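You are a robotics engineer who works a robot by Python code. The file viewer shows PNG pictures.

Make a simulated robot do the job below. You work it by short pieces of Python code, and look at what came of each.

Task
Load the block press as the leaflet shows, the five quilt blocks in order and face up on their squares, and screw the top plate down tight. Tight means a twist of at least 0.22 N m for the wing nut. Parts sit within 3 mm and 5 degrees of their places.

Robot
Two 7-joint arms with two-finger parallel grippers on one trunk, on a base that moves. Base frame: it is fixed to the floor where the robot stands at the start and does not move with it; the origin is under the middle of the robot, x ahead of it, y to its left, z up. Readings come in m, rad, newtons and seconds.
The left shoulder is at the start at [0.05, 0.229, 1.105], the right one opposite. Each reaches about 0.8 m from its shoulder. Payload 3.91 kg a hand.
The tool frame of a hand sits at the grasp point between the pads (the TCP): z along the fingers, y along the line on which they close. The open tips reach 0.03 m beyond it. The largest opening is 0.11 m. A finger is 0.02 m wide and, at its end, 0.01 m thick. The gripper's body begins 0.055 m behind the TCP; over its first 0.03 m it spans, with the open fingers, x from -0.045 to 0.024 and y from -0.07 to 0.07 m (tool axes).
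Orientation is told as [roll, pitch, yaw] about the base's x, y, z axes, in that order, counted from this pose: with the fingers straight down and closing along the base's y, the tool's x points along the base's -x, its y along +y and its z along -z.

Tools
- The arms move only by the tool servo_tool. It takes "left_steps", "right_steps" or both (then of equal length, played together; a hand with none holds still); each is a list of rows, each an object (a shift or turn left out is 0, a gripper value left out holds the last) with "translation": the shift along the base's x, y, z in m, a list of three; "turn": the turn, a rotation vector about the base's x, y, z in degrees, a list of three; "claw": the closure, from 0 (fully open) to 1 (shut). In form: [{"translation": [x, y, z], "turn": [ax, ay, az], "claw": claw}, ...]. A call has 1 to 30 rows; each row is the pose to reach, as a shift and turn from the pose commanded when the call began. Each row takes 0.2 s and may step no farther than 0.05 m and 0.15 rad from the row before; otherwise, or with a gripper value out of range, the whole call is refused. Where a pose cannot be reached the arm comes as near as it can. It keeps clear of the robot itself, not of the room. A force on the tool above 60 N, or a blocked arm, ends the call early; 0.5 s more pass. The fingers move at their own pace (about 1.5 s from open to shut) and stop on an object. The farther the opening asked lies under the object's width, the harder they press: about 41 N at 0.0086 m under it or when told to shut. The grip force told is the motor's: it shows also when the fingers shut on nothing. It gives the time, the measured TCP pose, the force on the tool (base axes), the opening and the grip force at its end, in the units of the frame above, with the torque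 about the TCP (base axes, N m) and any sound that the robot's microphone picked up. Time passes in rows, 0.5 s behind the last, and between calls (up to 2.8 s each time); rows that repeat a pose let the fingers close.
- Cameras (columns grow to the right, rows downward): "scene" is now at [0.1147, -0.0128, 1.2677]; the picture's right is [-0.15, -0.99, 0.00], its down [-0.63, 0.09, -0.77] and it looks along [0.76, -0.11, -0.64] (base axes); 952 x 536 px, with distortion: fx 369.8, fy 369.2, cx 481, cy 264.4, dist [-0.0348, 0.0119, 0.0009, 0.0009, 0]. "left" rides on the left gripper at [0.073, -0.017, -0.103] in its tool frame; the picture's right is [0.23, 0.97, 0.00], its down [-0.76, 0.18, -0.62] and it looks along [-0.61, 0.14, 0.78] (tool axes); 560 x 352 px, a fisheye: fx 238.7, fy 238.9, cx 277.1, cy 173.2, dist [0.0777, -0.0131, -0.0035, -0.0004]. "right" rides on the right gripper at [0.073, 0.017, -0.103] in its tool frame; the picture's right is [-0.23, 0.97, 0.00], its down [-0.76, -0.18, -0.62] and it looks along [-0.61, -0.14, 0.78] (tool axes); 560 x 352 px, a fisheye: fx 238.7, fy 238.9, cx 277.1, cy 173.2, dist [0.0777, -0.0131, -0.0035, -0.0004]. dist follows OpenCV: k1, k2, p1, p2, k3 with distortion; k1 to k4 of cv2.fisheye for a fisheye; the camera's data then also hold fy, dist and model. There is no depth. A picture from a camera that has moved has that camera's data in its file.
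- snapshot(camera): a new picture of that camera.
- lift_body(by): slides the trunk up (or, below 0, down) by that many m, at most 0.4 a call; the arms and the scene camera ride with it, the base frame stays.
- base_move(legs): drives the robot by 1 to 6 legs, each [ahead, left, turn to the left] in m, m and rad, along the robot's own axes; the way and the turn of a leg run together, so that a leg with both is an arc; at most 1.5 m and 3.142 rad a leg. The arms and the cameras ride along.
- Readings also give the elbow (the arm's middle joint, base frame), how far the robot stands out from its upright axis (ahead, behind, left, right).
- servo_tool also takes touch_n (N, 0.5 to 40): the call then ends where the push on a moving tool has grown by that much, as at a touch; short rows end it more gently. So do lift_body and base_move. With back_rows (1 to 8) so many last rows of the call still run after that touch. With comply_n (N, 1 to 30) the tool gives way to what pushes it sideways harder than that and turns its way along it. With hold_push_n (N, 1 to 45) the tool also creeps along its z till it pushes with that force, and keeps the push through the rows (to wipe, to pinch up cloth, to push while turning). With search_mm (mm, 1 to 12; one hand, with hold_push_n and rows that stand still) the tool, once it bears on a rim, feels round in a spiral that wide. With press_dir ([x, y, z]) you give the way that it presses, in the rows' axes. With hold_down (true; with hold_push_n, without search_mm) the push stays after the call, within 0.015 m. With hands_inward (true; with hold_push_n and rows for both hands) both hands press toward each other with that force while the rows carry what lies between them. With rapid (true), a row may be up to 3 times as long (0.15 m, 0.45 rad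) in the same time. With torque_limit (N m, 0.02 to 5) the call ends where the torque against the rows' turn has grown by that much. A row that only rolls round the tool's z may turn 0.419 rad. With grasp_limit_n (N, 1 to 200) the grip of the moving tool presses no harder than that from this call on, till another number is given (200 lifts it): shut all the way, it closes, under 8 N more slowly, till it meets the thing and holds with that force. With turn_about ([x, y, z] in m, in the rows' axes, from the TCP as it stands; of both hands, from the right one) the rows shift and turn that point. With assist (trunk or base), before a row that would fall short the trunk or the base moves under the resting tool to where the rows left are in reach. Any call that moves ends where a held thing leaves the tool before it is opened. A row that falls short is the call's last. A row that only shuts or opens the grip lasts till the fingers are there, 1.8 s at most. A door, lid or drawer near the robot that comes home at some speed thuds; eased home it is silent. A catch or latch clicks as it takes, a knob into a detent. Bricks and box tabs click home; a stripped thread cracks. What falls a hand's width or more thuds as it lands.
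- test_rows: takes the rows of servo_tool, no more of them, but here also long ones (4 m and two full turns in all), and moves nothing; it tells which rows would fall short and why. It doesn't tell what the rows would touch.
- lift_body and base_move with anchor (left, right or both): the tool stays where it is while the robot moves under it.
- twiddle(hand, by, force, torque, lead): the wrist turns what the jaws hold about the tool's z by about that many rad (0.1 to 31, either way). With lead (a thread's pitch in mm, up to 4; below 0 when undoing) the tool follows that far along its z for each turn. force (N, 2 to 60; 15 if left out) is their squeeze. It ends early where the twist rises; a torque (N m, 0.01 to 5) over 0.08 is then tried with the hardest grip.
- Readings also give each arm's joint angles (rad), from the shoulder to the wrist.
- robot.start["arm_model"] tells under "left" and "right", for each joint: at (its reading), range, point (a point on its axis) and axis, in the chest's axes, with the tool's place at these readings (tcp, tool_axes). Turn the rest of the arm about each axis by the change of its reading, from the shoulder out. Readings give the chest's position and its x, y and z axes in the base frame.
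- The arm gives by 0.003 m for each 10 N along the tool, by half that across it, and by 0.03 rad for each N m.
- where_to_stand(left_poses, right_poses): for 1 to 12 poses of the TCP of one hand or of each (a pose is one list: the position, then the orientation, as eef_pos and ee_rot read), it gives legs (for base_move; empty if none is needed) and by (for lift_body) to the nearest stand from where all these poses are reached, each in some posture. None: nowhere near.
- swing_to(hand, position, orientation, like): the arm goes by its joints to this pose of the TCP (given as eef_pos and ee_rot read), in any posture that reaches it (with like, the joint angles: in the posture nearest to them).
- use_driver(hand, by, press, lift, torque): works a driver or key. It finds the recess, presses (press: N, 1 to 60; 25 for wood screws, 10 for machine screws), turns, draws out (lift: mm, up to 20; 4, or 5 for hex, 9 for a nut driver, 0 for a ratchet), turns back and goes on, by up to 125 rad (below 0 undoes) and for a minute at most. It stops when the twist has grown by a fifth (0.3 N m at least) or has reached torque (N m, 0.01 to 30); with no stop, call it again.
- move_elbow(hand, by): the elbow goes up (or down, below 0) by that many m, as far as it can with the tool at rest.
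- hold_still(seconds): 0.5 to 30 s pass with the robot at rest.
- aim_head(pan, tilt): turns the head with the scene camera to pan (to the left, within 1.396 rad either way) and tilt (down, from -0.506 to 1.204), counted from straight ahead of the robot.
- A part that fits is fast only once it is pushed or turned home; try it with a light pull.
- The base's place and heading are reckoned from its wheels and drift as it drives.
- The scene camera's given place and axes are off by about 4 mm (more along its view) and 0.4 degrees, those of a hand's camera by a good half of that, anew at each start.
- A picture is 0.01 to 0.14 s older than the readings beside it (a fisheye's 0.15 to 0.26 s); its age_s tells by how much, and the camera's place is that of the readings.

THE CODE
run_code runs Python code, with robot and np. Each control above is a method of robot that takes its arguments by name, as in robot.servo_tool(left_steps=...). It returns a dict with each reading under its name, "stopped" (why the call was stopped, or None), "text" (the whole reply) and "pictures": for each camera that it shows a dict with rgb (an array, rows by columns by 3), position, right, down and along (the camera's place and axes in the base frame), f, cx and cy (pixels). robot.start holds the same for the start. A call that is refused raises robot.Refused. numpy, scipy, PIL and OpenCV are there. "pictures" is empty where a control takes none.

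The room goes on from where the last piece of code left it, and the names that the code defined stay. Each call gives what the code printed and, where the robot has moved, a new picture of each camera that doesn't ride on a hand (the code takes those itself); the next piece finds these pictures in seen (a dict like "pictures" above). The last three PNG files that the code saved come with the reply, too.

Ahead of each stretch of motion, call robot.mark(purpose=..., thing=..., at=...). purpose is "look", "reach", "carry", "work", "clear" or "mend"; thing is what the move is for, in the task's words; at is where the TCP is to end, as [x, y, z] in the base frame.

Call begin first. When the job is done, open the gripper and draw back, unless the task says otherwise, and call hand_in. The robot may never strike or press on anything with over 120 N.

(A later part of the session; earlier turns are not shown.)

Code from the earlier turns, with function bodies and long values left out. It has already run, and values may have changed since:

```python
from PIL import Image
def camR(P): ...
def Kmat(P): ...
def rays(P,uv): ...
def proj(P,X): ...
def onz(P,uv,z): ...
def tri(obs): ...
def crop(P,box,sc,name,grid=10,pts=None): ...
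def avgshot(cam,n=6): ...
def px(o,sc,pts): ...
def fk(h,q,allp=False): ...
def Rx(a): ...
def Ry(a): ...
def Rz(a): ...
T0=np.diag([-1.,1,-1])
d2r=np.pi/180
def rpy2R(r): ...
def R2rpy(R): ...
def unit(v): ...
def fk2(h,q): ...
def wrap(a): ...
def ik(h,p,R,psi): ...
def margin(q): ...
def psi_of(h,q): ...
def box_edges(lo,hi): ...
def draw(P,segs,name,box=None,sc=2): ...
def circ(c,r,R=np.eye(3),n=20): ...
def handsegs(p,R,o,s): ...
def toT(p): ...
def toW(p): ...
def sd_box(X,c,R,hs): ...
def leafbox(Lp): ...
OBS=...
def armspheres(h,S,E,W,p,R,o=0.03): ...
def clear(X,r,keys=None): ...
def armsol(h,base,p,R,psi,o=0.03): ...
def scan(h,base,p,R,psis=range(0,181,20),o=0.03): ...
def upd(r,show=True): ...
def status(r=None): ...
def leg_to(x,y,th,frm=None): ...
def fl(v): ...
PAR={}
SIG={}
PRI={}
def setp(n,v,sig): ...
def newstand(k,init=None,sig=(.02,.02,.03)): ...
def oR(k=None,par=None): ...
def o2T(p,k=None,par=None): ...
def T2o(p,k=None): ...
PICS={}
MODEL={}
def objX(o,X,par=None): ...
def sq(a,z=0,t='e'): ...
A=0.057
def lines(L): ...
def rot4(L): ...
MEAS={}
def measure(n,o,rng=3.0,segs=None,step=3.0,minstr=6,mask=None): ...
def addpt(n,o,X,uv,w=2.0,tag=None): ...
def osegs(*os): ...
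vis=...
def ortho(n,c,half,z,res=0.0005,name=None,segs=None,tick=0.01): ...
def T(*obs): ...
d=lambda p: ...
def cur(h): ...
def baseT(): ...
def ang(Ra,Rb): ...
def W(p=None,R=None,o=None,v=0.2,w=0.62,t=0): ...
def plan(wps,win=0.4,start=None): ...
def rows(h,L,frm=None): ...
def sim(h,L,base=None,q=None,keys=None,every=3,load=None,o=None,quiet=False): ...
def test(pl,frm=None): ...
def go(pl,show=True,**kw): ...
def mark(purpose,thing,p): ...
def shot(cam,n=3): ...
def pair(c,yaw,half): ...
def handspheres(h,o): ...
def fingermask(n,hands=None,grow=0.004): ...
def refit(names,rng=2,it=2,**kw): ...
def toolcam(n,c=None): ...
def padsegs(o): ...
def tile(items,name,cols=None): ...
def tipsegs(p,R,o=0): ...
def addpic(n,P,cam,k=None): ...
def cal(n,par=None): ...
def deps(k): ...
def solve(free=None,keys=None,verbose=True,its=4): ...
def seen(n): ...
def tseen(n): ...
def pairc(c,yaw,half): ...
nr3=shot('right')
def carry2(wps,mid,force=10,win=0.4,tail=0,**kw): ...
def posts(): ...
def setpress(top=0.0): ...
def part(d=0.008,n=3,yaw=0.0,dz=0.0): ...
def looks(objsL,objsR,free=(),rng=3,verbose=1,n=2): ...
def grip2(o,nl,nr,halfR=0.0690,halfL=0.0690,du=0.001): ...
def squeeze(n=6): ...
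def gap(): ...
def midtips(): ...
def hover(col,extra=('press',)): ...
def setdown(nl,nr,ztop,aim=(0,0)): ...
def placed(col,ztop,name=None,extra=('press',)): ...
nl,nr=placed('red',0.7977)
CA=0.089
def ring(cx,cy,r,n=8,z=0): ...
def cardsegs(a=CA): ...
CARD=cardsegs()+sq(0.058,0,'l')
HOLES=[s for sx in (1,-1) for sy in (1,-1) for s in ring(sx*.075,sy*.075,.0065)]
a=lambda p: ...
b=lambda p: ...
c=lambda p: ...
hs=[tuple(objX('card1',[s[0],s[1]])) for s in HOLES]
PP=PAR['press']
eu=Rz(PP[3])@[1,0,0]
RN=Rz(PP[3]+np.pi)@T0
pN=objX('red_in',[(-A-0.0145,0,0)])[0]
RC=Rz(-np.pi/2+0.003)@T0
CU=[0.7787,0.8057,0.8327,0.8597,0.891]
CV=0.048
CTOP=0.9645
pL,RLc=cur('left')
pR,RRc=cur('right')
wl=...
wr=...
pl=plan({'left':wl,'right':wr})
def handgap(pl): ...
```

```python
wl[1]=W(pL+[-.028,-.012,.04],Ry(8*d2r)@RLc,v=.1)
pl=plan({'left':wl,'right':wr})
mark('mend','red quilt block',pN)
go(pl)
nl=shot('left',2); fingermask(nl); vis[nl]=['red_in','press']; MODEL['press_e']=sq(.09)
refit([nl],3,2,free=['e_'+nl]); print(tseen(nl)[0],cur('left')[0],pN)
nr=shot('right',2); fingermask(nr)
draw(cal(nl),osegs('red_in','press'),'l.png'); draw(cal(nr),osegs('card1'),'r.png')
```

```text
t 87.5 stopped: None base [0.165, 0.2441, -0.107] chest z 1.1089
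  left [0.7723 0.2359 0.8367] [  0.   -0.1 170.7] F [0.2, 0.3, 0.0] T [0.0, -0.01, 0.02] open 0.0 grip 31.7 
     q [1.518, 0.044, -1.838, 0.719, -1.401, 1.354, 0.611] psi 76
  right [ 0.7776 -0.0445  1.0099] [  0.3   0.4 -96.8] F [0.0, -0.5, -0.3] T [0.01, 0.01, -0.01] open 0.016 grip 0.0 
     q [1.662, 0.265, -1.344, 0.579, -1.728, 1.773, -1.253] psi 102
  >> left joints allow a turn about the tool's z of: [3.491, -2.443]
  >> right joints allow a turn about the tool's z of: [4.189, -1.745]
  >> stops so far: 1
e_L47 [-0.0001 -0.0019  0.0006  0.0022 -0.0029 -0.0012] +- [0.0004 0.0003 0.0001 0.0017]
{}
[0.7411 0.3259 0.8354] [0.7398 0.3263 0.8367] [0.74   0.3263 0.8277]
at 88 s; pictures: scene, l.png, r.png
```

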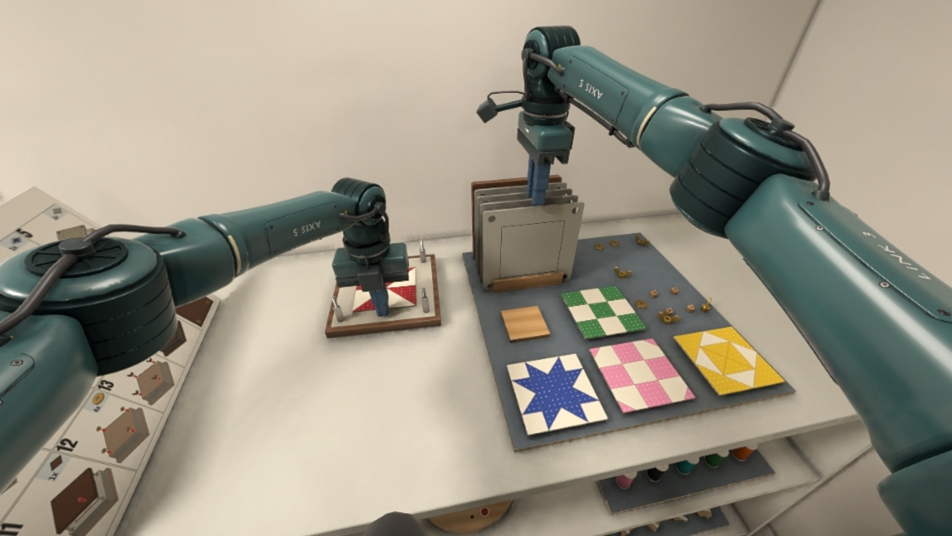

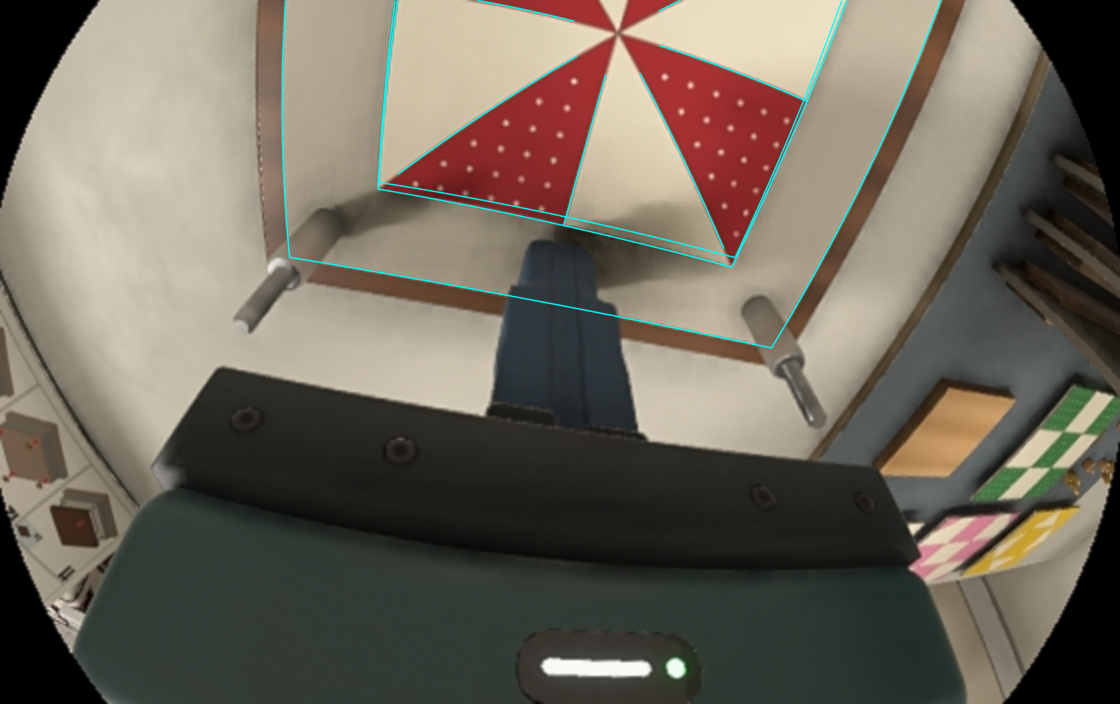

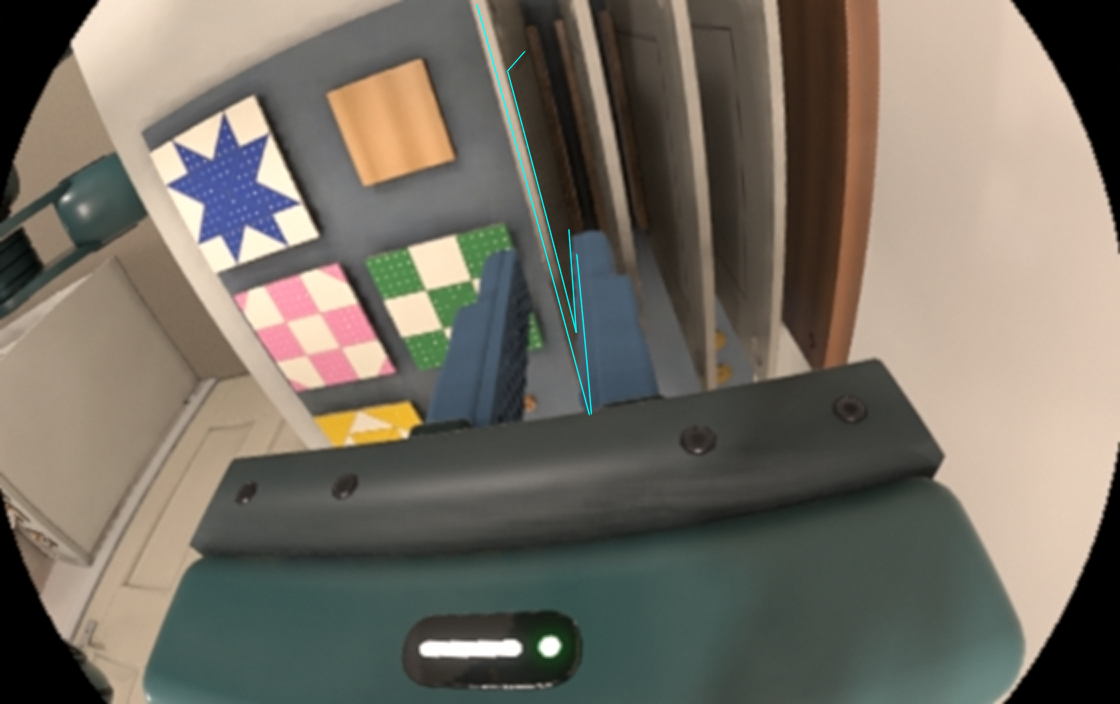

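```python
mark('mend','red quilt block',pN+0.0075*eu)
upd(robot.servo_tool(left_steps=[{'translation':[0,0,-z]} for z in (.004,.007,.009,.011)],touch_n=1.5))
D=tseen(nl)[0]-np.array([0.7398,0.3263,0.8367]); p=cur('left')[0]+D
ul=(p-PP[:3])@eu; print('local u',ul)
d=oR().T@eu*(-0.0672-ul)
upd(robot.servo_tool(left_steps=[{'translation':fl(d*f+[0,0,.0003])} for f in (.35,.65,.85,1,1)]))
def placed1(name,cam='left',extra=('press',)):
    n=shot(cam,3); fingermask(n); SIG['e_'+n][:]=[.001]*3+[.002]*3
    for k in [k for k in MEAS if k[1]==name]: del MEAS[k]
    PRI[name][:]=PAR[name]; SIG[name][2]=.0003
    for it in range(3):
        measure(n,name,5 if it==0 else 2,mask=PICS[n]['mask'])
        for o in extra: measure(n,o,3 if it==0 else 2,mask=PICS[n]['mask'],minstr=3,segs=[s for s in MODEL[o] if s[2]=='e'])
        solve([name,'e_'+n],verbose=(it==2))
    draw(cal(n),osegs(name,*extra),'l.png')
    d=PAR[name][:4]-PAR['press'][:4]; print(name,'- press: mm',(d[:3]*1000).round(1),'deg %.2f'%np.degrees(d[3])); return n
PAR['red_in'][0]+=.0015
n=placed1('red_in'); print((tseen(n)[0]-PP[:3])@eu)
```

```text
t 88.7 stopped: stopped in row 3 (left hand): the force on the tool changed by as much as was asked; the commanded pose now lies on the row's line, as far along as the tool got base [0.165, 0.2441, -0.107] chest z 1.1089
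  left [0.7724 0.2361 0.8292] [  0.   -0.1 170.7] F [-0.3, -0.3, -0.1] T [0.04, -0.01, -0.02] open 0.0 grip 32.2 
     q [1.506, 0.04, -1.838, 0.709, -1.405, 1.347, 0.606] psi 77
  right [ 0.7775 -0.0443  1.0099] [  0.3   0.4 -96.7] F [0.9, 0.1, 0.0] T [0.01, 0.02, -0.04] open 0.016 grip 0.0 
     q [1.662, 0.265, -1.344, 0.581, -1.728, 1.773, -1.253] psi 102
  >> left joints allow a turn about the tool's z of: [3.491, -2.443]
  >> stops so far: 1
  >> stopped in row 3 (left hand): the force on the tool changed by as much as was asked; the commanded pose now lies on the row's line, as far along as the tool got
local u -0.07312851443627635
t 89.8 stopped: None base [0.165, 0.2441, -0.107] chest z 1.1089
  left [0.778  0.2346 0.8302] [  0.   -0.1 170.7] F [0.1, 0.4, -0.6] T [-0.02, -0.03, 0.02] open 0.0 grip 32.0 
     q [1.497, 0.005, -1.834, 0.632, -1.4, 1.358, 0.565] psi 77
  right [ 0.7776 -0.0443  1.01  ] [  0.3   0.4 -96.7] F [-0.1, 0.2, 0.0] T [0.01, -0.03, -0.01] open 0.016 grip 0.0 
     q [1.662, 0.265, -1.344, 0.581, -1.728, 1.773, -1.253] psi 102
  >> left joints allow a turn about the tool's z of: [3.491, -2.443]
  >> stops so far: 1
red_in [ 0.8127  0.3227  0.7996 -0.0484  1.0016] +- [0.0002 0.0001 0.0002 0.002 ]
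e_L49 [-0.0009  0.0009 -0.      0.0005  0.0005 -0.0011] +- [0.0003 0.0003 0.0001 0.0016]
{}
red_in - press: mm [-1.6 -0.3  1.9] deg -0.42
-0.06755722146958235
at 90 s; pictures: scene, l.png
```

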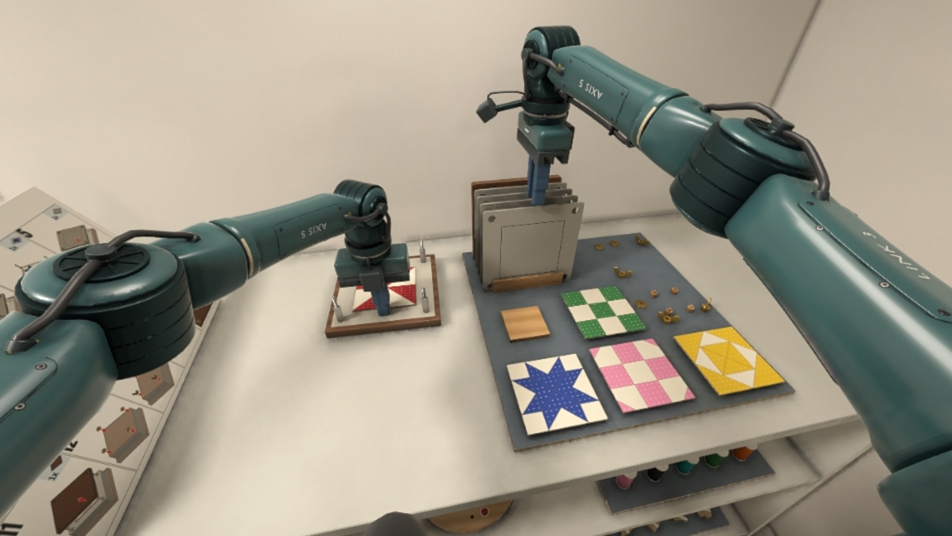

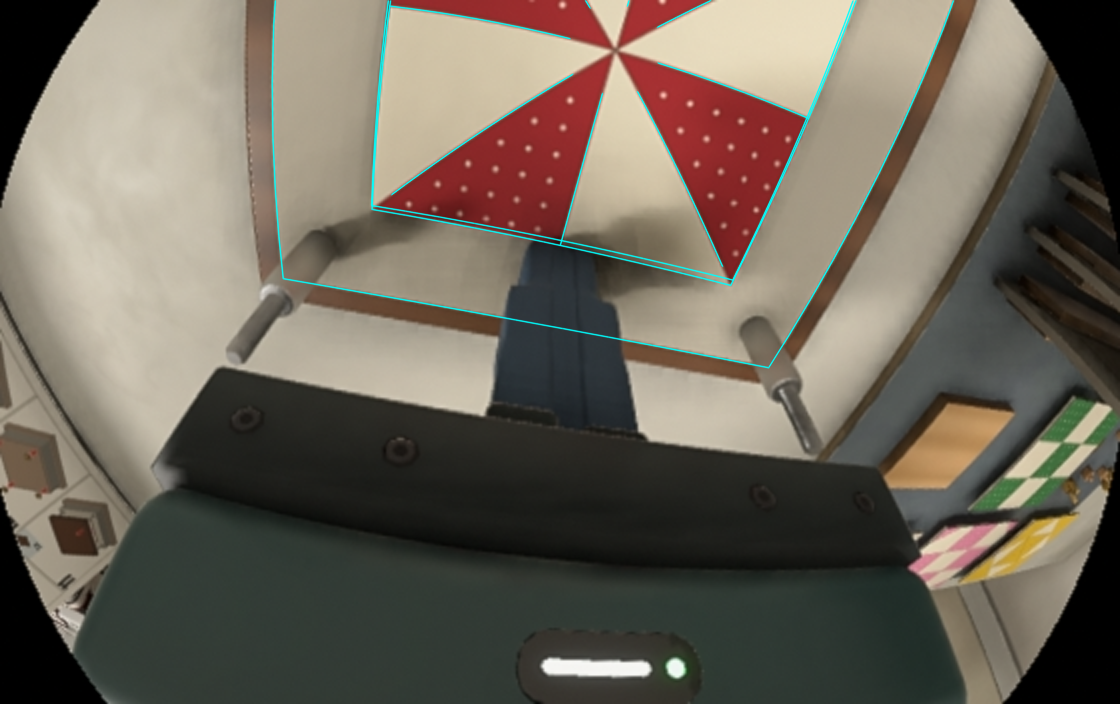

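```python
d=oR().T@eu*0.0016
upd(robot.servo_tool(left_steps=[{'translation':fl(d*f+[0,0,-.0004])} for f in (.6,1,1)]),False)
PAR['red_in'][0]+=.001
n=placed1('red_in')
```

```text
red_in [ 0.8147  0.3226  0.7994 -0.0476  1.0016] +- [0.0002 0.0001 0.0002 0.002 ]
e_L50 [ 0.0006 -0.0002 -0.0005 -0.0002 -0.0006  0.0002] +- [0.0003 0.0003 0.0001 0.0016]
{}
red_in - press: mm [ 0.4 -0.3  1.7] deg -0.37
at 91 s; pictures: scene, l.png
```

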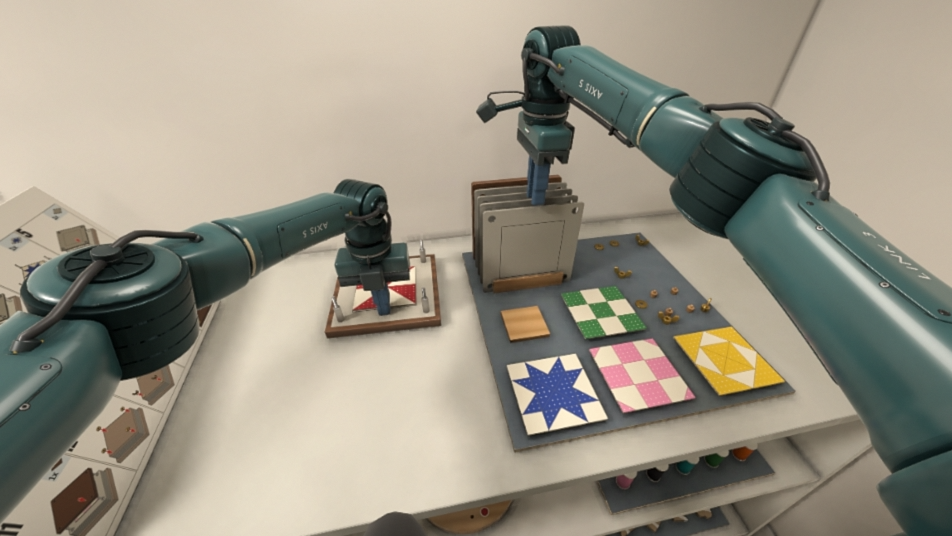

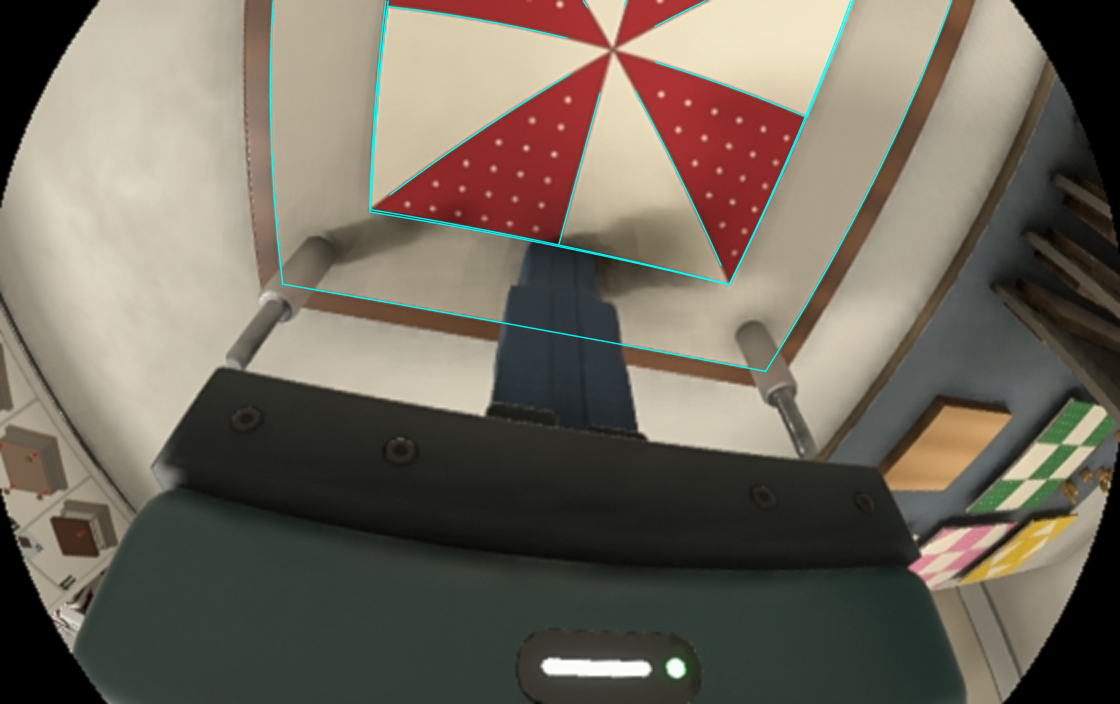

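```python
vis[nr]=['blue','green','pink']; refit([nr],3,2,free=['e_'+nr]); print(tseen(nr)[0],cur('right')[0])
DR=tseen(nr)[0]-cur('right')[0]
GD=0.006   # TCP above the card's edge
def cardload(t=0.003): return np.array([(x,0,GD+z,t/2+.001) for x in np.linspace(-.087,.087,7) for z in np.linspace(.002,.176,7)])
def Rflip(a,phi,yaw=0): return Rz(yaw)@Ry(-a*d2r)@Rz(phi*d2r)@T0
def cardfinal(z): 
    PP=PAR['press']; return np.r_[(PP[:3]-Rz(PP[3])@[CA+GD,0,0])[:2],z],Rflip(90,-270,PP[3])
def cardpath(p0,R0_,zh=0.868):
    pf,Rf=cardfinal(zh)
    return [W(p0+[0,0,.04],v=.08),W([p0[0]-.07,p0[1]+.02,p0[2]+.05],Rflip(3,-100),v=.16),W([0.64,0.16,1.02],Rflip(25,-160)),W([0.62,0.26,0.98],Rflip(62,-220)),W(pf+[-.045,-.005,.04],Rf,v=.15),W(pf,v=.08),W(t=.3)]
RLo=pair([0,0,0],PP[3],0)['left'][1]; pLo=np.array([0.775,0.475,0.935])
gC=np.array([CU[0],CV,CTOP+GD]); pL,RLc=cur('left')
pl=plan({'left':[W(pL+[-.006,0,.012],v=.06),W(pL+[-.006,.01,.07],v=.15),W(pLo,RLo)],'right':[W(),W(gC-DR+[0,0,.025],RC),W(gC-DR)]})
sim('left',pl['left'],quiet=True); qr=sim('right',pl['right'],quiet=True)
p2=plan({'right':cardpath(gC,RC)},start={'right':(gC,RC)})
OBS['rack']=(np.array([0.851,0.048,0.876]),np.eye(3),np.array([.047,.089,.089]))
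sim('right',p2['right'],q=qr,load=cardload(),o=.003,every=2)
test({'left':pl['left']+[pl['left'][-1]]*len(p2['right']),'right':pl['right']+p2['right']})
print(handgap({'left':[pl['left'][-1]]*len(p2['right']),'right':p2['right']}))
```

```text
e_R48 [ 0.001  -0.0012  0.0008  0.0013 -0.0021 -0.0048] +- [0.0007 0.0008 0.0007 0.0019]
{}
[0.7806 0.048  1.0102] [0.7788 0.0487 1.01  ]
left 9 rows; margin 0.41 dmax 0.591 {'leaf': (0.094, 8), 'rack': (0.132, 0), 'wall': (0.145, 0), 'rwall': (0.858, 0), 'table': (0.016, 0), 'press': (0.004, 0), 'post0': (0.04, 0), 'post1': (0.034, 5), 'post2': (0.102, 0), 'post3': (0.121, 0)}
right 9 rows; margin 0.23 dmax 0.596 {'leaf': (0.569, 8), 'rack': (-0.019, 8), 'wall': (0.154, 0), 'rwall': (0.493, 8), 'table': (0.154, 8), 'press': (0.219, 8), 'post0': (0.209, 8), 'post1': (0.337, 8), 'post2': (0.341, 8), 'post3': (0.221, 8)}
   0 [0.779 0.048 0.975] [ 1.6   0.29 -1.34  0.63 -1.75  1.73 -1.23] psi 102 d 0.592 dq 0.03
   2 [0.776 0.049 1.002] [ 1.64  0.28 -1.34  0.62 -1.73  1.77 -1.23] psi 102 d 0.593 dq 0.02
   4 [0.732 0.062 1.017] [ 1.63  0.47 -1.32  1.07 -1.68  1.81 -0.86] psi 102 d 0.546 dq 0.26
   6 [0.699 0.081 1.02 ] [ 1.61  0.57 -1.3   1.34 -1.67  1.77 -0.48] psi 102 d 0.503 dq 0.18
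   8 [0.684 0.101 1.02 ] [ 1.59  0.6  -1.28  1.5  -1.7   1.72 -0.14] psi 102 d 0.473 dq 0.17
   10 [0.669 0.122 1.02 ] [ 1.56  0.61 -1.26  1.64 -1.77  1.68  0.21] psi 102 d 0.445 dq 0.17
   12 [0.653 0.142 1.02 ] [ 1.54  0.59 -1.25  1.76 -1.86  1.69  0.56] psi 102 d 0.419 dq 0.17
   14 [0.64  0.163 1.018] [ 1.52  0.56 -1.25  1.86 -1.96  1.71  0.89] psi 102 d 0.397 dq 0.16
   16 [0.635 0.183 1.011] [ 1.48  0.55 -1.26  1.96 -2.11  1.65  1.17] psi 102 d 0.374 dq 0.14
   18 [0.631 0.203 1.003] [ 1.43  0.53 -1.29  2.03 -2.29  1.62  1.47] psi 102 d 0.355 dq 0.15
   20 [0.627 0.223 0.995] [ 1.39  0.47 -1.34  2.08 -2.49  1.64  1.74] psi 102 d 0.344 dq 0.14
   22 [0.623 0.243 0.987] [ 1.34  0.39 -1.41  2.08 -2.71  1.7   2.02] psi 102 d 0.342 dq 0.14
   24 [0.623 0.262 0.976] [ 1.49  0.31 -1.65  2.05 -2.78  1.7   2.45] psi 90 d 0.351 dq 0.21
   26 [0.636 0.278 0.959] [ 1.64  0.21 -1.92  1.98 -2.83  1.61  2.91] psi 75 d 0.369 dq 0.21
   28 [0.649 0.293 0.941] [ 1.53  0.15 -1.94  1.87 -3.04  1.64  3.12] psi 78 d 0.395 dq 0.12
   29 [0.656 0.301 0.932] [ 1.63  0.04 -2.11  1.8   0.16 -1.64  0.27] psi 66 d 0.411 dq 3.28
   30 [0.663 0.308 0.924] [ 1.59 -0.   -2.14  1.72  0.1  -1.66  0.39] psi 66 d 0.429 dq 0.12
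   32 [0.678 0.321 0.905] [ 1.47 -0.07 -2.14  1.54 -0.02 -1.68  0.55] psi 69 d 0.466 dq 0.09
   34 [0.701 0.325 0.884] [ 1.41 -0.09 -2.15  1.39 -0.05 -1.6   0.58] psi 69 d 0.494 dq 0.07
   36 [0.718 0.327 0.869] [ 1.37 -0.12 -2.16  1.28 -0.07 -1.53  0.6 ] psi 69 d 0.513 dq 0.04
   38 [0.719 0.327 0.868] [ 1.37 -0.12 -2.16  1.27 -0.07 -1.53  0.6 ] psi 69 d 0.514 dq 0.00
right 39 rows; margin -0.18 dmax 0.594 {'leaf': (0.233, 38), 'rack': (0.012, 0), 'wall': (0.083, 38), 'rwall': (0.404, 10), 'table': (0.005, 0), 'press': (0.015, 20), 'post0': (0.001, 20), 'post1': (0.017, 38), 'post2': (0.017, 38), 'post3': (0.017, 38)}
test: right hand would fall short: row 23, 24, 25, 26 (row 23: joint 5, 7 at its end (1 is at the shoulder); short by 0.006 m and 0.052 rad; another posture of the arm reaches the last pose; with assist the robot looks for a place from which the rows are in reach)
[0.29, 0.292, 0.295, 0.293, 0.287, 0.283, 0.281, 0.279, 0.277, 0.275, 0.272, 0.268, 0.258, 0.249, 0.241, 0.234, 0.228, 0.221, 0.213, 0.206, 0.197, 0.188, 0.18, 0.172, 0.164, 0.155, 0.147, 0.139, 0.133, 0.127, 0.123, 0.119, 0.118, 0.12, 0.124, 0.123, 0.122, 0.122, 0.122]
at 91 s; pictures: scene
```

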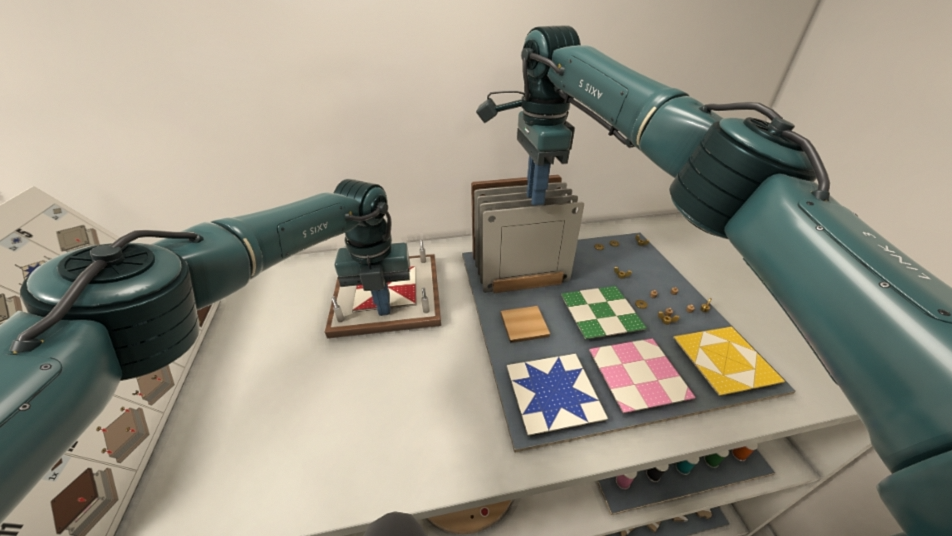

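```python
def cardfinal(z): 
    PP=PAR['press']; return np.r_[(PP[:3]-Rz(PP[3])@[CA+GD,0,0])[:2],z],Rflip(90,90,PP[3])
def cardpath(p0,R0_,zh=0.868):
    pf,Rf=cardfinal(zh)
    return [W(p0+[0,0,.04],v=.08),W([p0[0]-.09,p0[1]+.025,p0[2]+.055],Rflip(3,-85),v=.16),W([0.60,0.17,1.03],Rflip(35,-40)),W([0.61,0.27,0.99],Rflip(68,25)),W(pf+[-.045,-.005,.045],Rf,v=.15),W(pf,v=.08),W(t=.3)]
p2=plan({'right':cardpath(gC,RC)},start={'right':(gC,RC)})
sim('right',p2['right'],q=qr,load=cardload(),o=.003,every=2)
test({'left':pl['left']+[pl['left'][-1]]*len(p2['right']),'right':pl['right']+p2['right']})
pf,Rf=cardfinal(0.842)
scan('right',baseT(),pf,Rf,range(70,151,20),0.003)
for ps in range(70,151,20): print(ps,[q.round(2) for q in armsol('right',baseT(),pf,Rf,ps*d2r)[0] if margin(q)>-.3], clear(*armsol('right',baseT(),pf,Rf,ps*d2r)[1],['table']))
```

```text
0 [0.779 0.048 0.975] [ 1.6   0.29 -1.34  0.63 -1.75  1.73 -1.23] psi 102 d 0.592 dq 0.03
   2 [0.776 0.049 1.002] [ 1.64  0.28 -1.34  0.62 -1.73  1.77 -1.24] psi 102 d 0.593 dq 0.02
   4 [0.735 0.06  1.018] [ 1.63  0.45 -1.32  1.03 -1.68  1.81 -1.04] psi 102 d 0.551 dq 0.23
   6 [0.685 0.079 1.025] [ 1.61  0.58 -1.29  1.4  -1.67  1.83 -0.9 ] psi 102 d 0.493 dq 0.16
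   8 [0.661 0.103 1.027] [ 1.58  0.6  -1.26  1.63 -1.77  1.81 -0.92] psi 102 d 0.449 dq 0.11
   10 [0.638 0.128 1.028] [ 1.55  0.6  -1.24  1.82 -1.88  1.8  -0.96] psi 102 d 0.406 dq 0.09
   12 [0.616 0.152 1.029] [ 1.52  0.59 -1.23  1.98 -2.    1.79 -1.02] psi 102 d 0.367 dq 0.07
   14 [0.601 0.175 1.028] [ 1.54  0.56 -1.29  2.09 -2.11  1.78 -1.09] psi 99 d 0.340 dq 0.06
   16 [0.603 0.195 1.02 ] [ 1.6   0.49 -1.43  2.11 -2.22  1.77 -1.19] psi 93 d 0.337 dq 0.07
   18 [0.604 0.215 1.012] [ 1.66  0.41 -1.56  2.11 -2.33  1.76 -1.29] psi 87 d 0.336 dq 0.07
   20 [0.606 0.233 1.005] [ 1.71  0.34 -1.69  2.1  -2.44  1.73 -1.37] psi 81 d 0.337 dq 0.06
   22 [0.608 0.253 0.997] [ 1.75  0.26 -1.82  2.09 -2.54  1.7  -1.47] psi 75 d 0.340 dq 0.06
   24 [0.612 0.271 0.987] [ 1.79  0.18 -1.93  2.06 -2.63  1.68 -1.58] psi 69 d 0.348 dq 0.06
   26 [0.625 0.282 0.972] [ 1.81  0.07 -2.04  1.97 -2.66  1.69 -1.71] psi 63 d 0.371 dq 0.07
   28 [0.638 0.292 0.957] [ 1.81 -0.03 -2.15  1.87 -2.69  1.69 -1.83] psi 57 d 0.395 dq 0.06
   30 [0.651 0.303 0.941] [ 1.8  -0.13 -2.25  1.76 -2.71  1.68 -1.98] psi 51 d 0.420 dq 0.07
   32 [0.665 0.314 0.925] [ 1.77 -0.23 -2.36  1.64 -2.74  1.66 -2.12] psi 45 d 0.445 dq 0.08
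   34 [0.681 0.322 0.907] [ 1.74 -0.31 -2.47  1.52 -2.75  1.61 -2.21] psi 39 d 0.469 dq 0.06
   36 [0.702 0.325 0.885] [ 1.66 -0.32 -2.51  1.39 -2.79  1.55 -2.23] psi 39 d 0.494 dq 0.06
   38 [0.719 0.327 0.869] [ 1.59 -0.33 -2.54  1.28 -2.81  1.49 -2.23] psi 39 d 0.513 dq 0.04
   40 [0.719 0.327 0.868] [ 1.57 -0.31 -2.5   1.27 -2.85  1.5  -2.26] psi 42 d 0.514 dq 0.00
right 41 rows; margin 0.01 dmax 0.594 {'leaf': (0.233, 40), 'rack': (0.012, 0), 'wall': (0.083, 40), 'rwall': (0.406, 9), 'table': (0.005, 0), 'press': (0.033, 20), 'post0': (0.016, 23), 'post1': (0.017, 40), 'post2': (0.017, 40), 'post3': (0.017, 40)}
test: every row is in reach
  psi 70 d 0.527 {'leaf': 0.244, 'rack': 0.187, 'wall': 0.239} [np.float64(0.26), np.float64(-0.17), np.float64(-2.6), np.float64(-2.6)] [ 1.31 -0.14 -2.18  1.19 -0.11 -1.5   0.63]
  psi 90 d 0.527 {'leaf': 0.244, 'rack': 0.187, 'wall': 0.239} [np.float64(0.35), np.float64(0.1), np.float64(-2.69), np.float64(-2.69)] [ 1.13 -0.05 -1.91  1.19 -0.38 -1.46  0.43]
  psi 110 d 0.527 {'leaf': 0.244, 'rack': 0.187, 'wall': 0.239} [np.float64(0.39), np.float64(0.12), np.float64(-2.73), np.float64(-2.73)] [ 0.95 -0.01 -1.62  1.19 -0.64 -1.36  0.26]
  psi 130 d 0.527 {'leaf': 0.244, 'rack': 0.187, 'wall': 0.239} [np.float64(0.37), np.float64(-0.03), np.float64(-2.71), np.float64(-2.71)] [ 0.75 -0.03 -1.34  1.19 -0.88 -1.22  0.11]
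  psi 150 d 0.527 {'leaf': 0.244, 'rack': 0.187, 'wall': 0.239} [np.float64(0.3), np.float64(-0.13), np.float64(-2.64), np.float64(-2.64)] [ 0.57 -0.1  -1.06  1.19 -1.12 -1.05 -0.01]
70 [array([ 1.31, -0.14, -2.18,  1.19, -0.11, -1.5 ,  0.63]), array([ 1.31, -0.14, -2.18,  1.19,  3.04,  1.5 , -2.52])] {'table': -9.8879238130678e-17}
90 [array([ 1.13, -0.05, -1.91,  1.19, -0.38, -1.46,  0.43]), array([ 1.13, -0.05, -1.91,  1.19,  2.77,  1.46, -2.71])] {'table': -9.8879238130678e-17}
110 [array([ 0.95, -0.01, -1.62,  1.19, -0.64, -1.36,  0.26]), array([ 0.95, -0.01, -1.62,  1.19,  2.51,  1.36, -2.89])] {'table': -9.8879238130678e-17}
130 [array([ 0.75, -0.03, -1.34,  1.19, -0.88, -1.22,  0.11]), array([ 0.75, -0.03, -1.34,  1.19,  2.26,  1.22, -3.04])] {'table': -9.8879238130678e-17}
150 [array([ 0.57, -0.1 , -1.06,  1.19, -1.12, -1.05, -0.01]), array([ 0.57, -0.1 , -1.06,  1.19,  2.02,  1.05,  3.13])] {'table': -9.8879238130678e-17}
at 91 s; pictures: scene
```

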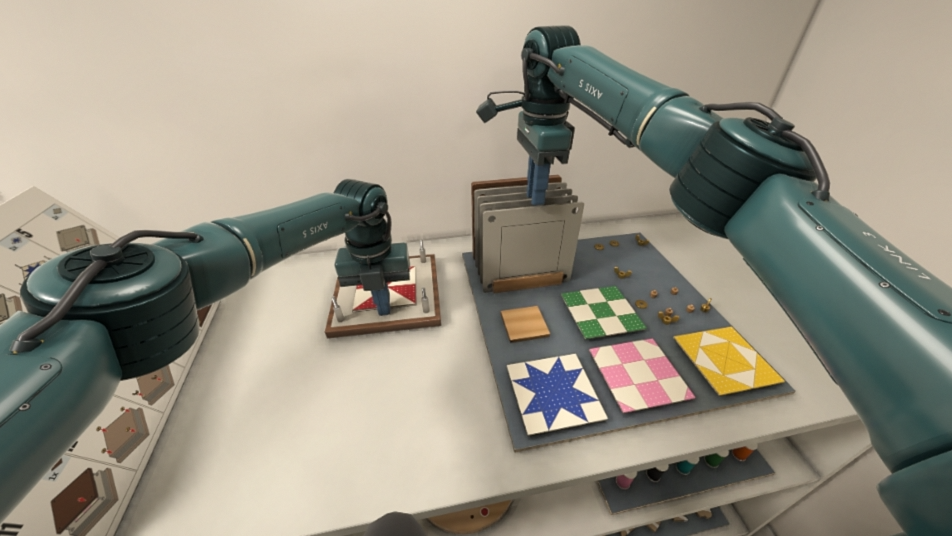

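```python
def qsol(h,p,R,ps,like,base=None):
    Q=armsol(h,base or baseT(),p,R,ps*d2r)[0]; return min(Q,key=lambda q:np.abs(q-like).sum())
def jointpts(h,q,base=None,o=.003):
    base=base or baseT(); Rb=Rz(base[2]); c=np.array([base[0],base[1],base[3]]); S,E,W_,p,R=fk2(h,q)
    S,E,W_,p=[c+Rb@x for x in (S,E,W_,p)]; return p,Rb@R,armspheres(h,S,E,W_,p,Rb@R,o)
def simswing(h,q0,q1,load=None,other=None,n=11):
    pa=jointpts(h,q0)[0]; pb=jointpts(h,q1)[0]
    for s in np.linspace(0,1,n):
        p,R,(X,r)=jointpts(h,q0+s*(q1-q0))
        if load is not None: X=np.vstack([X,p+load[:,:3]@R.T]); r=np.r_[r,load[:,3]]
        c=clear(X,r); k=min(c,key=c.get); t=np.clip((p-pa)@(pb-pa)/((pb-pa)@(pb-pa)),0,1)
        g=None if other is None else (np.linalg.norm(X[:,None]-other[0][None],axis=2)-r[:,None]-other[1][None]).min().round(3)
        print('%.1f'%s,p.round(3),'z',R[:,2].round(2),'dev %.3f'%np.linalg.norm(p-pa-t*(pb-pa)),k,round(c[k],3),'other arm',g)
Q0=np.array([0.62,0.04,1.05]); Q1=np.array([0.62,0.27,0.97]); Rf=cardfinal(0.9)[1]
q0=qsol('right',Q0,RC,102,qr); q1=qsol('right',Q1,Rf,95,np.array([1.1,0,-1.9,1.2,-.4,-1.5,.4])); print(q0,q1)
for pk in ([0.775,0.475,0.935],[0.76,0.56,0.95],[0.62,0.56,1.0]):
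    print(pk); simswing('right',q0,q1,cardload(),armsol('left',baseT(),np.array(pk),RLo,75*d2r)[1]); print(clear(*armsol('left',baseT(),np.array(pk),RLo,75*d2r)[1],['leaf']))
```

```text
[ 1.6581  0.766  -1.2764  1.6162 -1.4871  1.9216 -0.6882] [ 1.2787  0.2291 -1.7789  1.9716 -0.3344 -1.8472  0.1373]
[0.775, 0.475, 0.935]
0.0 [0.62 0.04 1.05] z [ 0. -0. -1.] dev 0.000 table 0.08 other arm 0.313
0.1 [0.629 0.134 1.028] z [ 0.05  0.32 -0.95] dev 0.014 table 0.041 other arm 0.199
0.2 [0.625 0.222 1.026] z [ 0.06  0.61 -0.79] dev 0.037 table 0.041 other arm 0.102
0.3 [0.615 0.295 1.039] z [ 0.07  0.83 -0.55] dev 0.074 table 0.079 other arm 0.045
0.4 [0.61  0.346 1.061] z [ 0.12  0.96 -0.27] dev 0.119 table 0.143 other arm -0.037
0.5 [0.614 0.375 1.081] z [ 0.24  0.97 -0.01] dev 0.153 leaf 0.166 other arm -0.037
0.6 [0.627 0.383 1.089] z [0.42 0.89 0.17] dev 0.164 leaf 0.178 other arm -0.037
0.7 [0.642 0.373 1.078] z [0.64 0.73 0.25] dev 0.151 wall 0.181 other arm -0.034
0.8 [0.651 0.348 1.05 ] z [0.83 0.51 0.23] dev 0.116 wall 0.146 other arm -0.027
0.9 [0.645 0.313 1.011] z [0.96 0.24 0.12] dev 0.064 rack 0.137 other arm -0.001
1.0 [0.62 0.27 0.97] z [ 1.   -0.04 -0.  ] dev 0.000 rack 0.037 other arm 0.074
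{'leaf': 0.09887550465120351}
[0.76, 0.56, 0.95]
0.0 [0.62 0.04 1.05] z [ 0. -0. -1.] dev 0.000 table 0.08 other arm 0.338
0.1 [0.629 0.134 1.028] z [ 0.05  0.32 -0.95] dev 0.014 table 0.041 other arm 0.272
0.2 [0.625 0.222 1.026] z [ 0.06  0.61 -0.79] dev 0.037 table 0.041 other arm 0.148
0.3 [0.615 0.295 1.039] z [ 0.07  0.83 -0.55] dev 0.074 table 0.079 other arm 0.064
0.4 [0.61  0.346 1.061] z [ 0.12  0.96 -0.27] dev 0.119 table 0.143 other arm 0.001
0.5 [0.614 0.375 1.081] z [ 0.24  0.97 -0.01] dev 0.153 leaf 0.166 other arm -0.019
0.6 [0.627 0.383 1.089] z [0.42 0.89 0.17] dev 0.164 leaf 0.178 other arm -0.02
0.7 [0.642 0.373 1.078] z [0.64 0.73 0.25] dev 0.151 wall 0.181 other arm -0.026
0.8 [0.651 0.348 1.05 ] z [0.83 0.51 0.23] dev 0.116 wall 0.146 other arm 0.018
0.9 [0.645 0.313 1.011] z [0.96 0.24 0.12] dev 0.064 rack 0.137 other arm 0.078
1.0 [0.62 0.27 0.97] z [ 1.   -0.04 -0.  ] dev 0.000 rack 0.037 other arm 0.158
{'leaf': 0.07806843446579359}
[0.62, 0.56, 1.0]
0.0 [0.62 0.04 1.05] z [ 0. -0. -1.] dev 0.000 table 0.08 other arm 0.338
0.1 [0.629 0.134 1.028] z [ 0.05  0.32 -0.95] dev 0.014 table 0.041 other arm 0.271
0.2 [0.625 0.222 1.026] z [ 0.06  0.61 -0.79] dev 0.037 table 0.041 other arm 0.133
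0.3 [0.615 0.295 1.039] z [ 0.07  0.83 -0.55] dev 0.074 table 0.079 other arm 0.037
0.4 [0.61  0.346 1.061] z [ 0.12  0.96 -0.27] dev 0.119 table 0.143 other arm 0.011
0.5 [0.614 0.375 1.081] z [ 0.24  0.97 -0.01] dev 0.153 leaf 0.166 other arm -0.002
0.6 [0.627 0.383 1.089] z [0.42 0.89 0.17] dev 0.164 leaf 0.178 other arm 0.018
0.7 [0.642 0.373 1.078] z [0.64 0.73 0.25] dev 0.151 wall 0.181 other arm 0.041
0.8 [0.651 0.348 1.05 ] z [0.83 0.51 0.23] dev 0.116 wall 0.146 other arm 0.08
0.9 [0.645 0.313 1.011] z [0.96 0.24 0.12] dev 0.064 rack 0.137 other arm 0.126
1.0 [0.62 0.27 0.97] z [ 1.   -0.04 -0.  ] dev 0.000 rack 0.037 other arm 0.172
{'leaf': 0.11506750662084253}
at 91 s; pictures: none, as the robot has not moved
```

```python
oth=armsol('left',baseT(),pLo+[0,.015,0],RLo,75*d2r)[1]
for Q0,Q1 in (([0.66,-0.04,1.05],[0.70,0.05,1.05]),([0.67,0.0,1.05],[0.72,0.08,1.04])):
    Q0=np.array(Q0);Q1=np.array(Q1)
    q0=qsol('right',Q0,RC,102,qr); q1=qsol('right',Q1,Rf,105,np.array([1.1,0,-1.9,1.2,-.4,-1.5,.4])); print(q0,q1)
    simswing('right',q0,q1,cardload(),oth)
```

```text
[ 1.6889  0.829  -1.3283  1.3896 -1.5495  1.9091 -0.9887] [ 1.021   0.9344 -1.1421  2.1431 -0.2216 -1.1752 -0.1576]
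0.0 [ 0.66 -0.04  1.05] z [ 0. -0. -1.] dev 0.000 table 0.081 other arm 0.338
0.1 [0.677 0.026 1.033] z [ 0.12  0.28 -0.95] dev 0.020 table 0.048 other arm 0.298
0.2 [0.684 0.09  1.036] z [ 0.2   0.55 -0.81] dev 0.046 table 0.052 other arm 0.184
0.3 [0.685 0.143 1.054] z [ 0.27  0.76 -0.59] dev 0.094 post0 0.029 other arm 0.105
0.4 [0.686 0.177 1.082] z [ 0.34  0.88 -0.33] dev 0.132 post0 0.099 other arm 0.096
0.5 [0.689 0.19  1.111] z [ 0.43  0.9  -0.07] dev 0.153 rack 0.154 other arm 0.082
0.6 [0.697 0.184 1.132] z [0.56 0.81 0.14] dev 0.157 rack 0.158 other arm 0.095
0.7 [0.708 0.161 1.138] z [0.71 0.65 0.26] dev 0.142 wall 0.121 other arm 0.152
0.8 [0.716 0.128 1.126] z [0.86 0.43 0.27] dev 0.110 wall 0.09 other arm 0.211
0.9 [0.715 0.089 1.095] z [0.96 0.19 0.18] dev 0.061 wall 0.083 other arm 0.26
1.0 [0.7  0.05 1.05] z [ 1.   -0.04 -0.  ] dev 0.000 rack 0.083 other arm 0.305
[ 1.6811  0.7303 -1.3176  1.3599 -1.5568  1.9072 -0.9202] [ 1.0833  0.8207 -1.2293  2.0452 -0.2561 -1.2043 -0.1309]
0.0 [0.67 0.   1.05] z [ 0.  0. -1.] dev 0.000 table 0.08 other arm 0.338
0.1 [0.685 0.066 1.033] z [ 0.11  0.29 -0.95] dev 0.025 table 0.048 other arm 0.258
0.2 [0.69  0.129 1.035] z [ 0.18  0.56 -0.81] dev 0.058 post0 0.038 other arm 0.145
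0.3 [0.691 0.18  1.053] z [ 0.23  0.77 -0.59] dev 0.105 post0 0.025 other arm 0.067
0.4 [0.692 0.214 1.08 ] z [ 0.3   0.89 -0.33] dev 0.142 post1 0.095 other arm 0.058
0.5 [0.698 0.227 1.108] z [ 0.4   0.91 -0.07] dev 0.163 rack 0.146 other arm 0.043
0.6 [0.708 0.22  1.128] z [0.54 0.83 0.14] dev 0.165 rack 0.147 other arm 0.065
0.7 [0.721 0.196 1.133] z [0.7  0.67 0.26] dev 0.149 wall 0.107 other arm 0.127
0.8 [0.732 0.162 1.118] z [0.85 0.45 0.27] dev 0.114 wall 0.073 other arm 0.182
0.9 [0.734 0.121 1.086] z [0.96 0.2  0.17] dev 0.063 wall 0.064 other arm 0.23
1.0 [0.72 0.08 1.04] z [ 1.   -0.04 -0.  ] dev 0.000 rack 0.073 other arm 0.274
at 91 s; pictures: none, as the robot has not moved
```

```python
pLo=np.array([0.775,0.485,0.935]); pL,RLc=cur('left')
pl=plan({'left':[W(pL+[-.006,0,.012],v=.06),W(pL+[-.006,.01,.07],v=.15),W(pLo,RLo),W(t=.3)],'right':[W(),W(gC-DR*.5+[0,0,.028],RC),W(gC-DR*.5),W()]})
mark('reach','first card',gC)
go(pl)
nr=shot('right',2); fingermask(nr); vis[nr]=['blue','green','pink']; refit([nr],3,2,free=['e_'+nr]); print(tseen(nr)[0],cur('right')[0])
crop(PICS[nr],(200,0,400,220),5,'r.png',grid=0)
nl=shot('left',2); fingermask(nl); draw(cal(nl),osegs('red_in','press'),'l.png')
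```

```text
t 92.8 stopped: None base [0.165, 0.244, -0.107] chest z 1.1089
  left [0.8282 0.3895 0.9346] [  5.5  25.2 173. ] F [-1.2, -0.6, -0.1] T [0.01, 0.0, 0.01] open 0.0 grip 31.8 
     q [1.703, 0.632, -1.803, 1.283, -1.616, 1.044, 0.658] psi 79
  right [ 0.7782 -0.0436  0.9688] [  0.2  -0.1 -96.8] F [-1.4, -0.2, 0.0] T [0.01, 0.01, 0.0] open 0.016 grip 0.1 
     q [1.592, 0.295, -1.358, 0.648, -1.737, 1.717, -1.22] psi 102
  >> left joints allow a turn about the tool's z of: [3.665, -2.269]
  >> right joints allow a turn about the tool's z of: [4.189, -1.745]
  >> stops so far: 1
e_R51 [ 0.0014 -0.0011  0.0011  0.0029  0.0003 -0.0009] +- [0.0006 0.0007 0.0007 0.0017]
{}
[0.7798 0.049  0.9705] [0.7793 0.0495 0.9688]
at 93 s; pictures: scene, r.png, l.png
```

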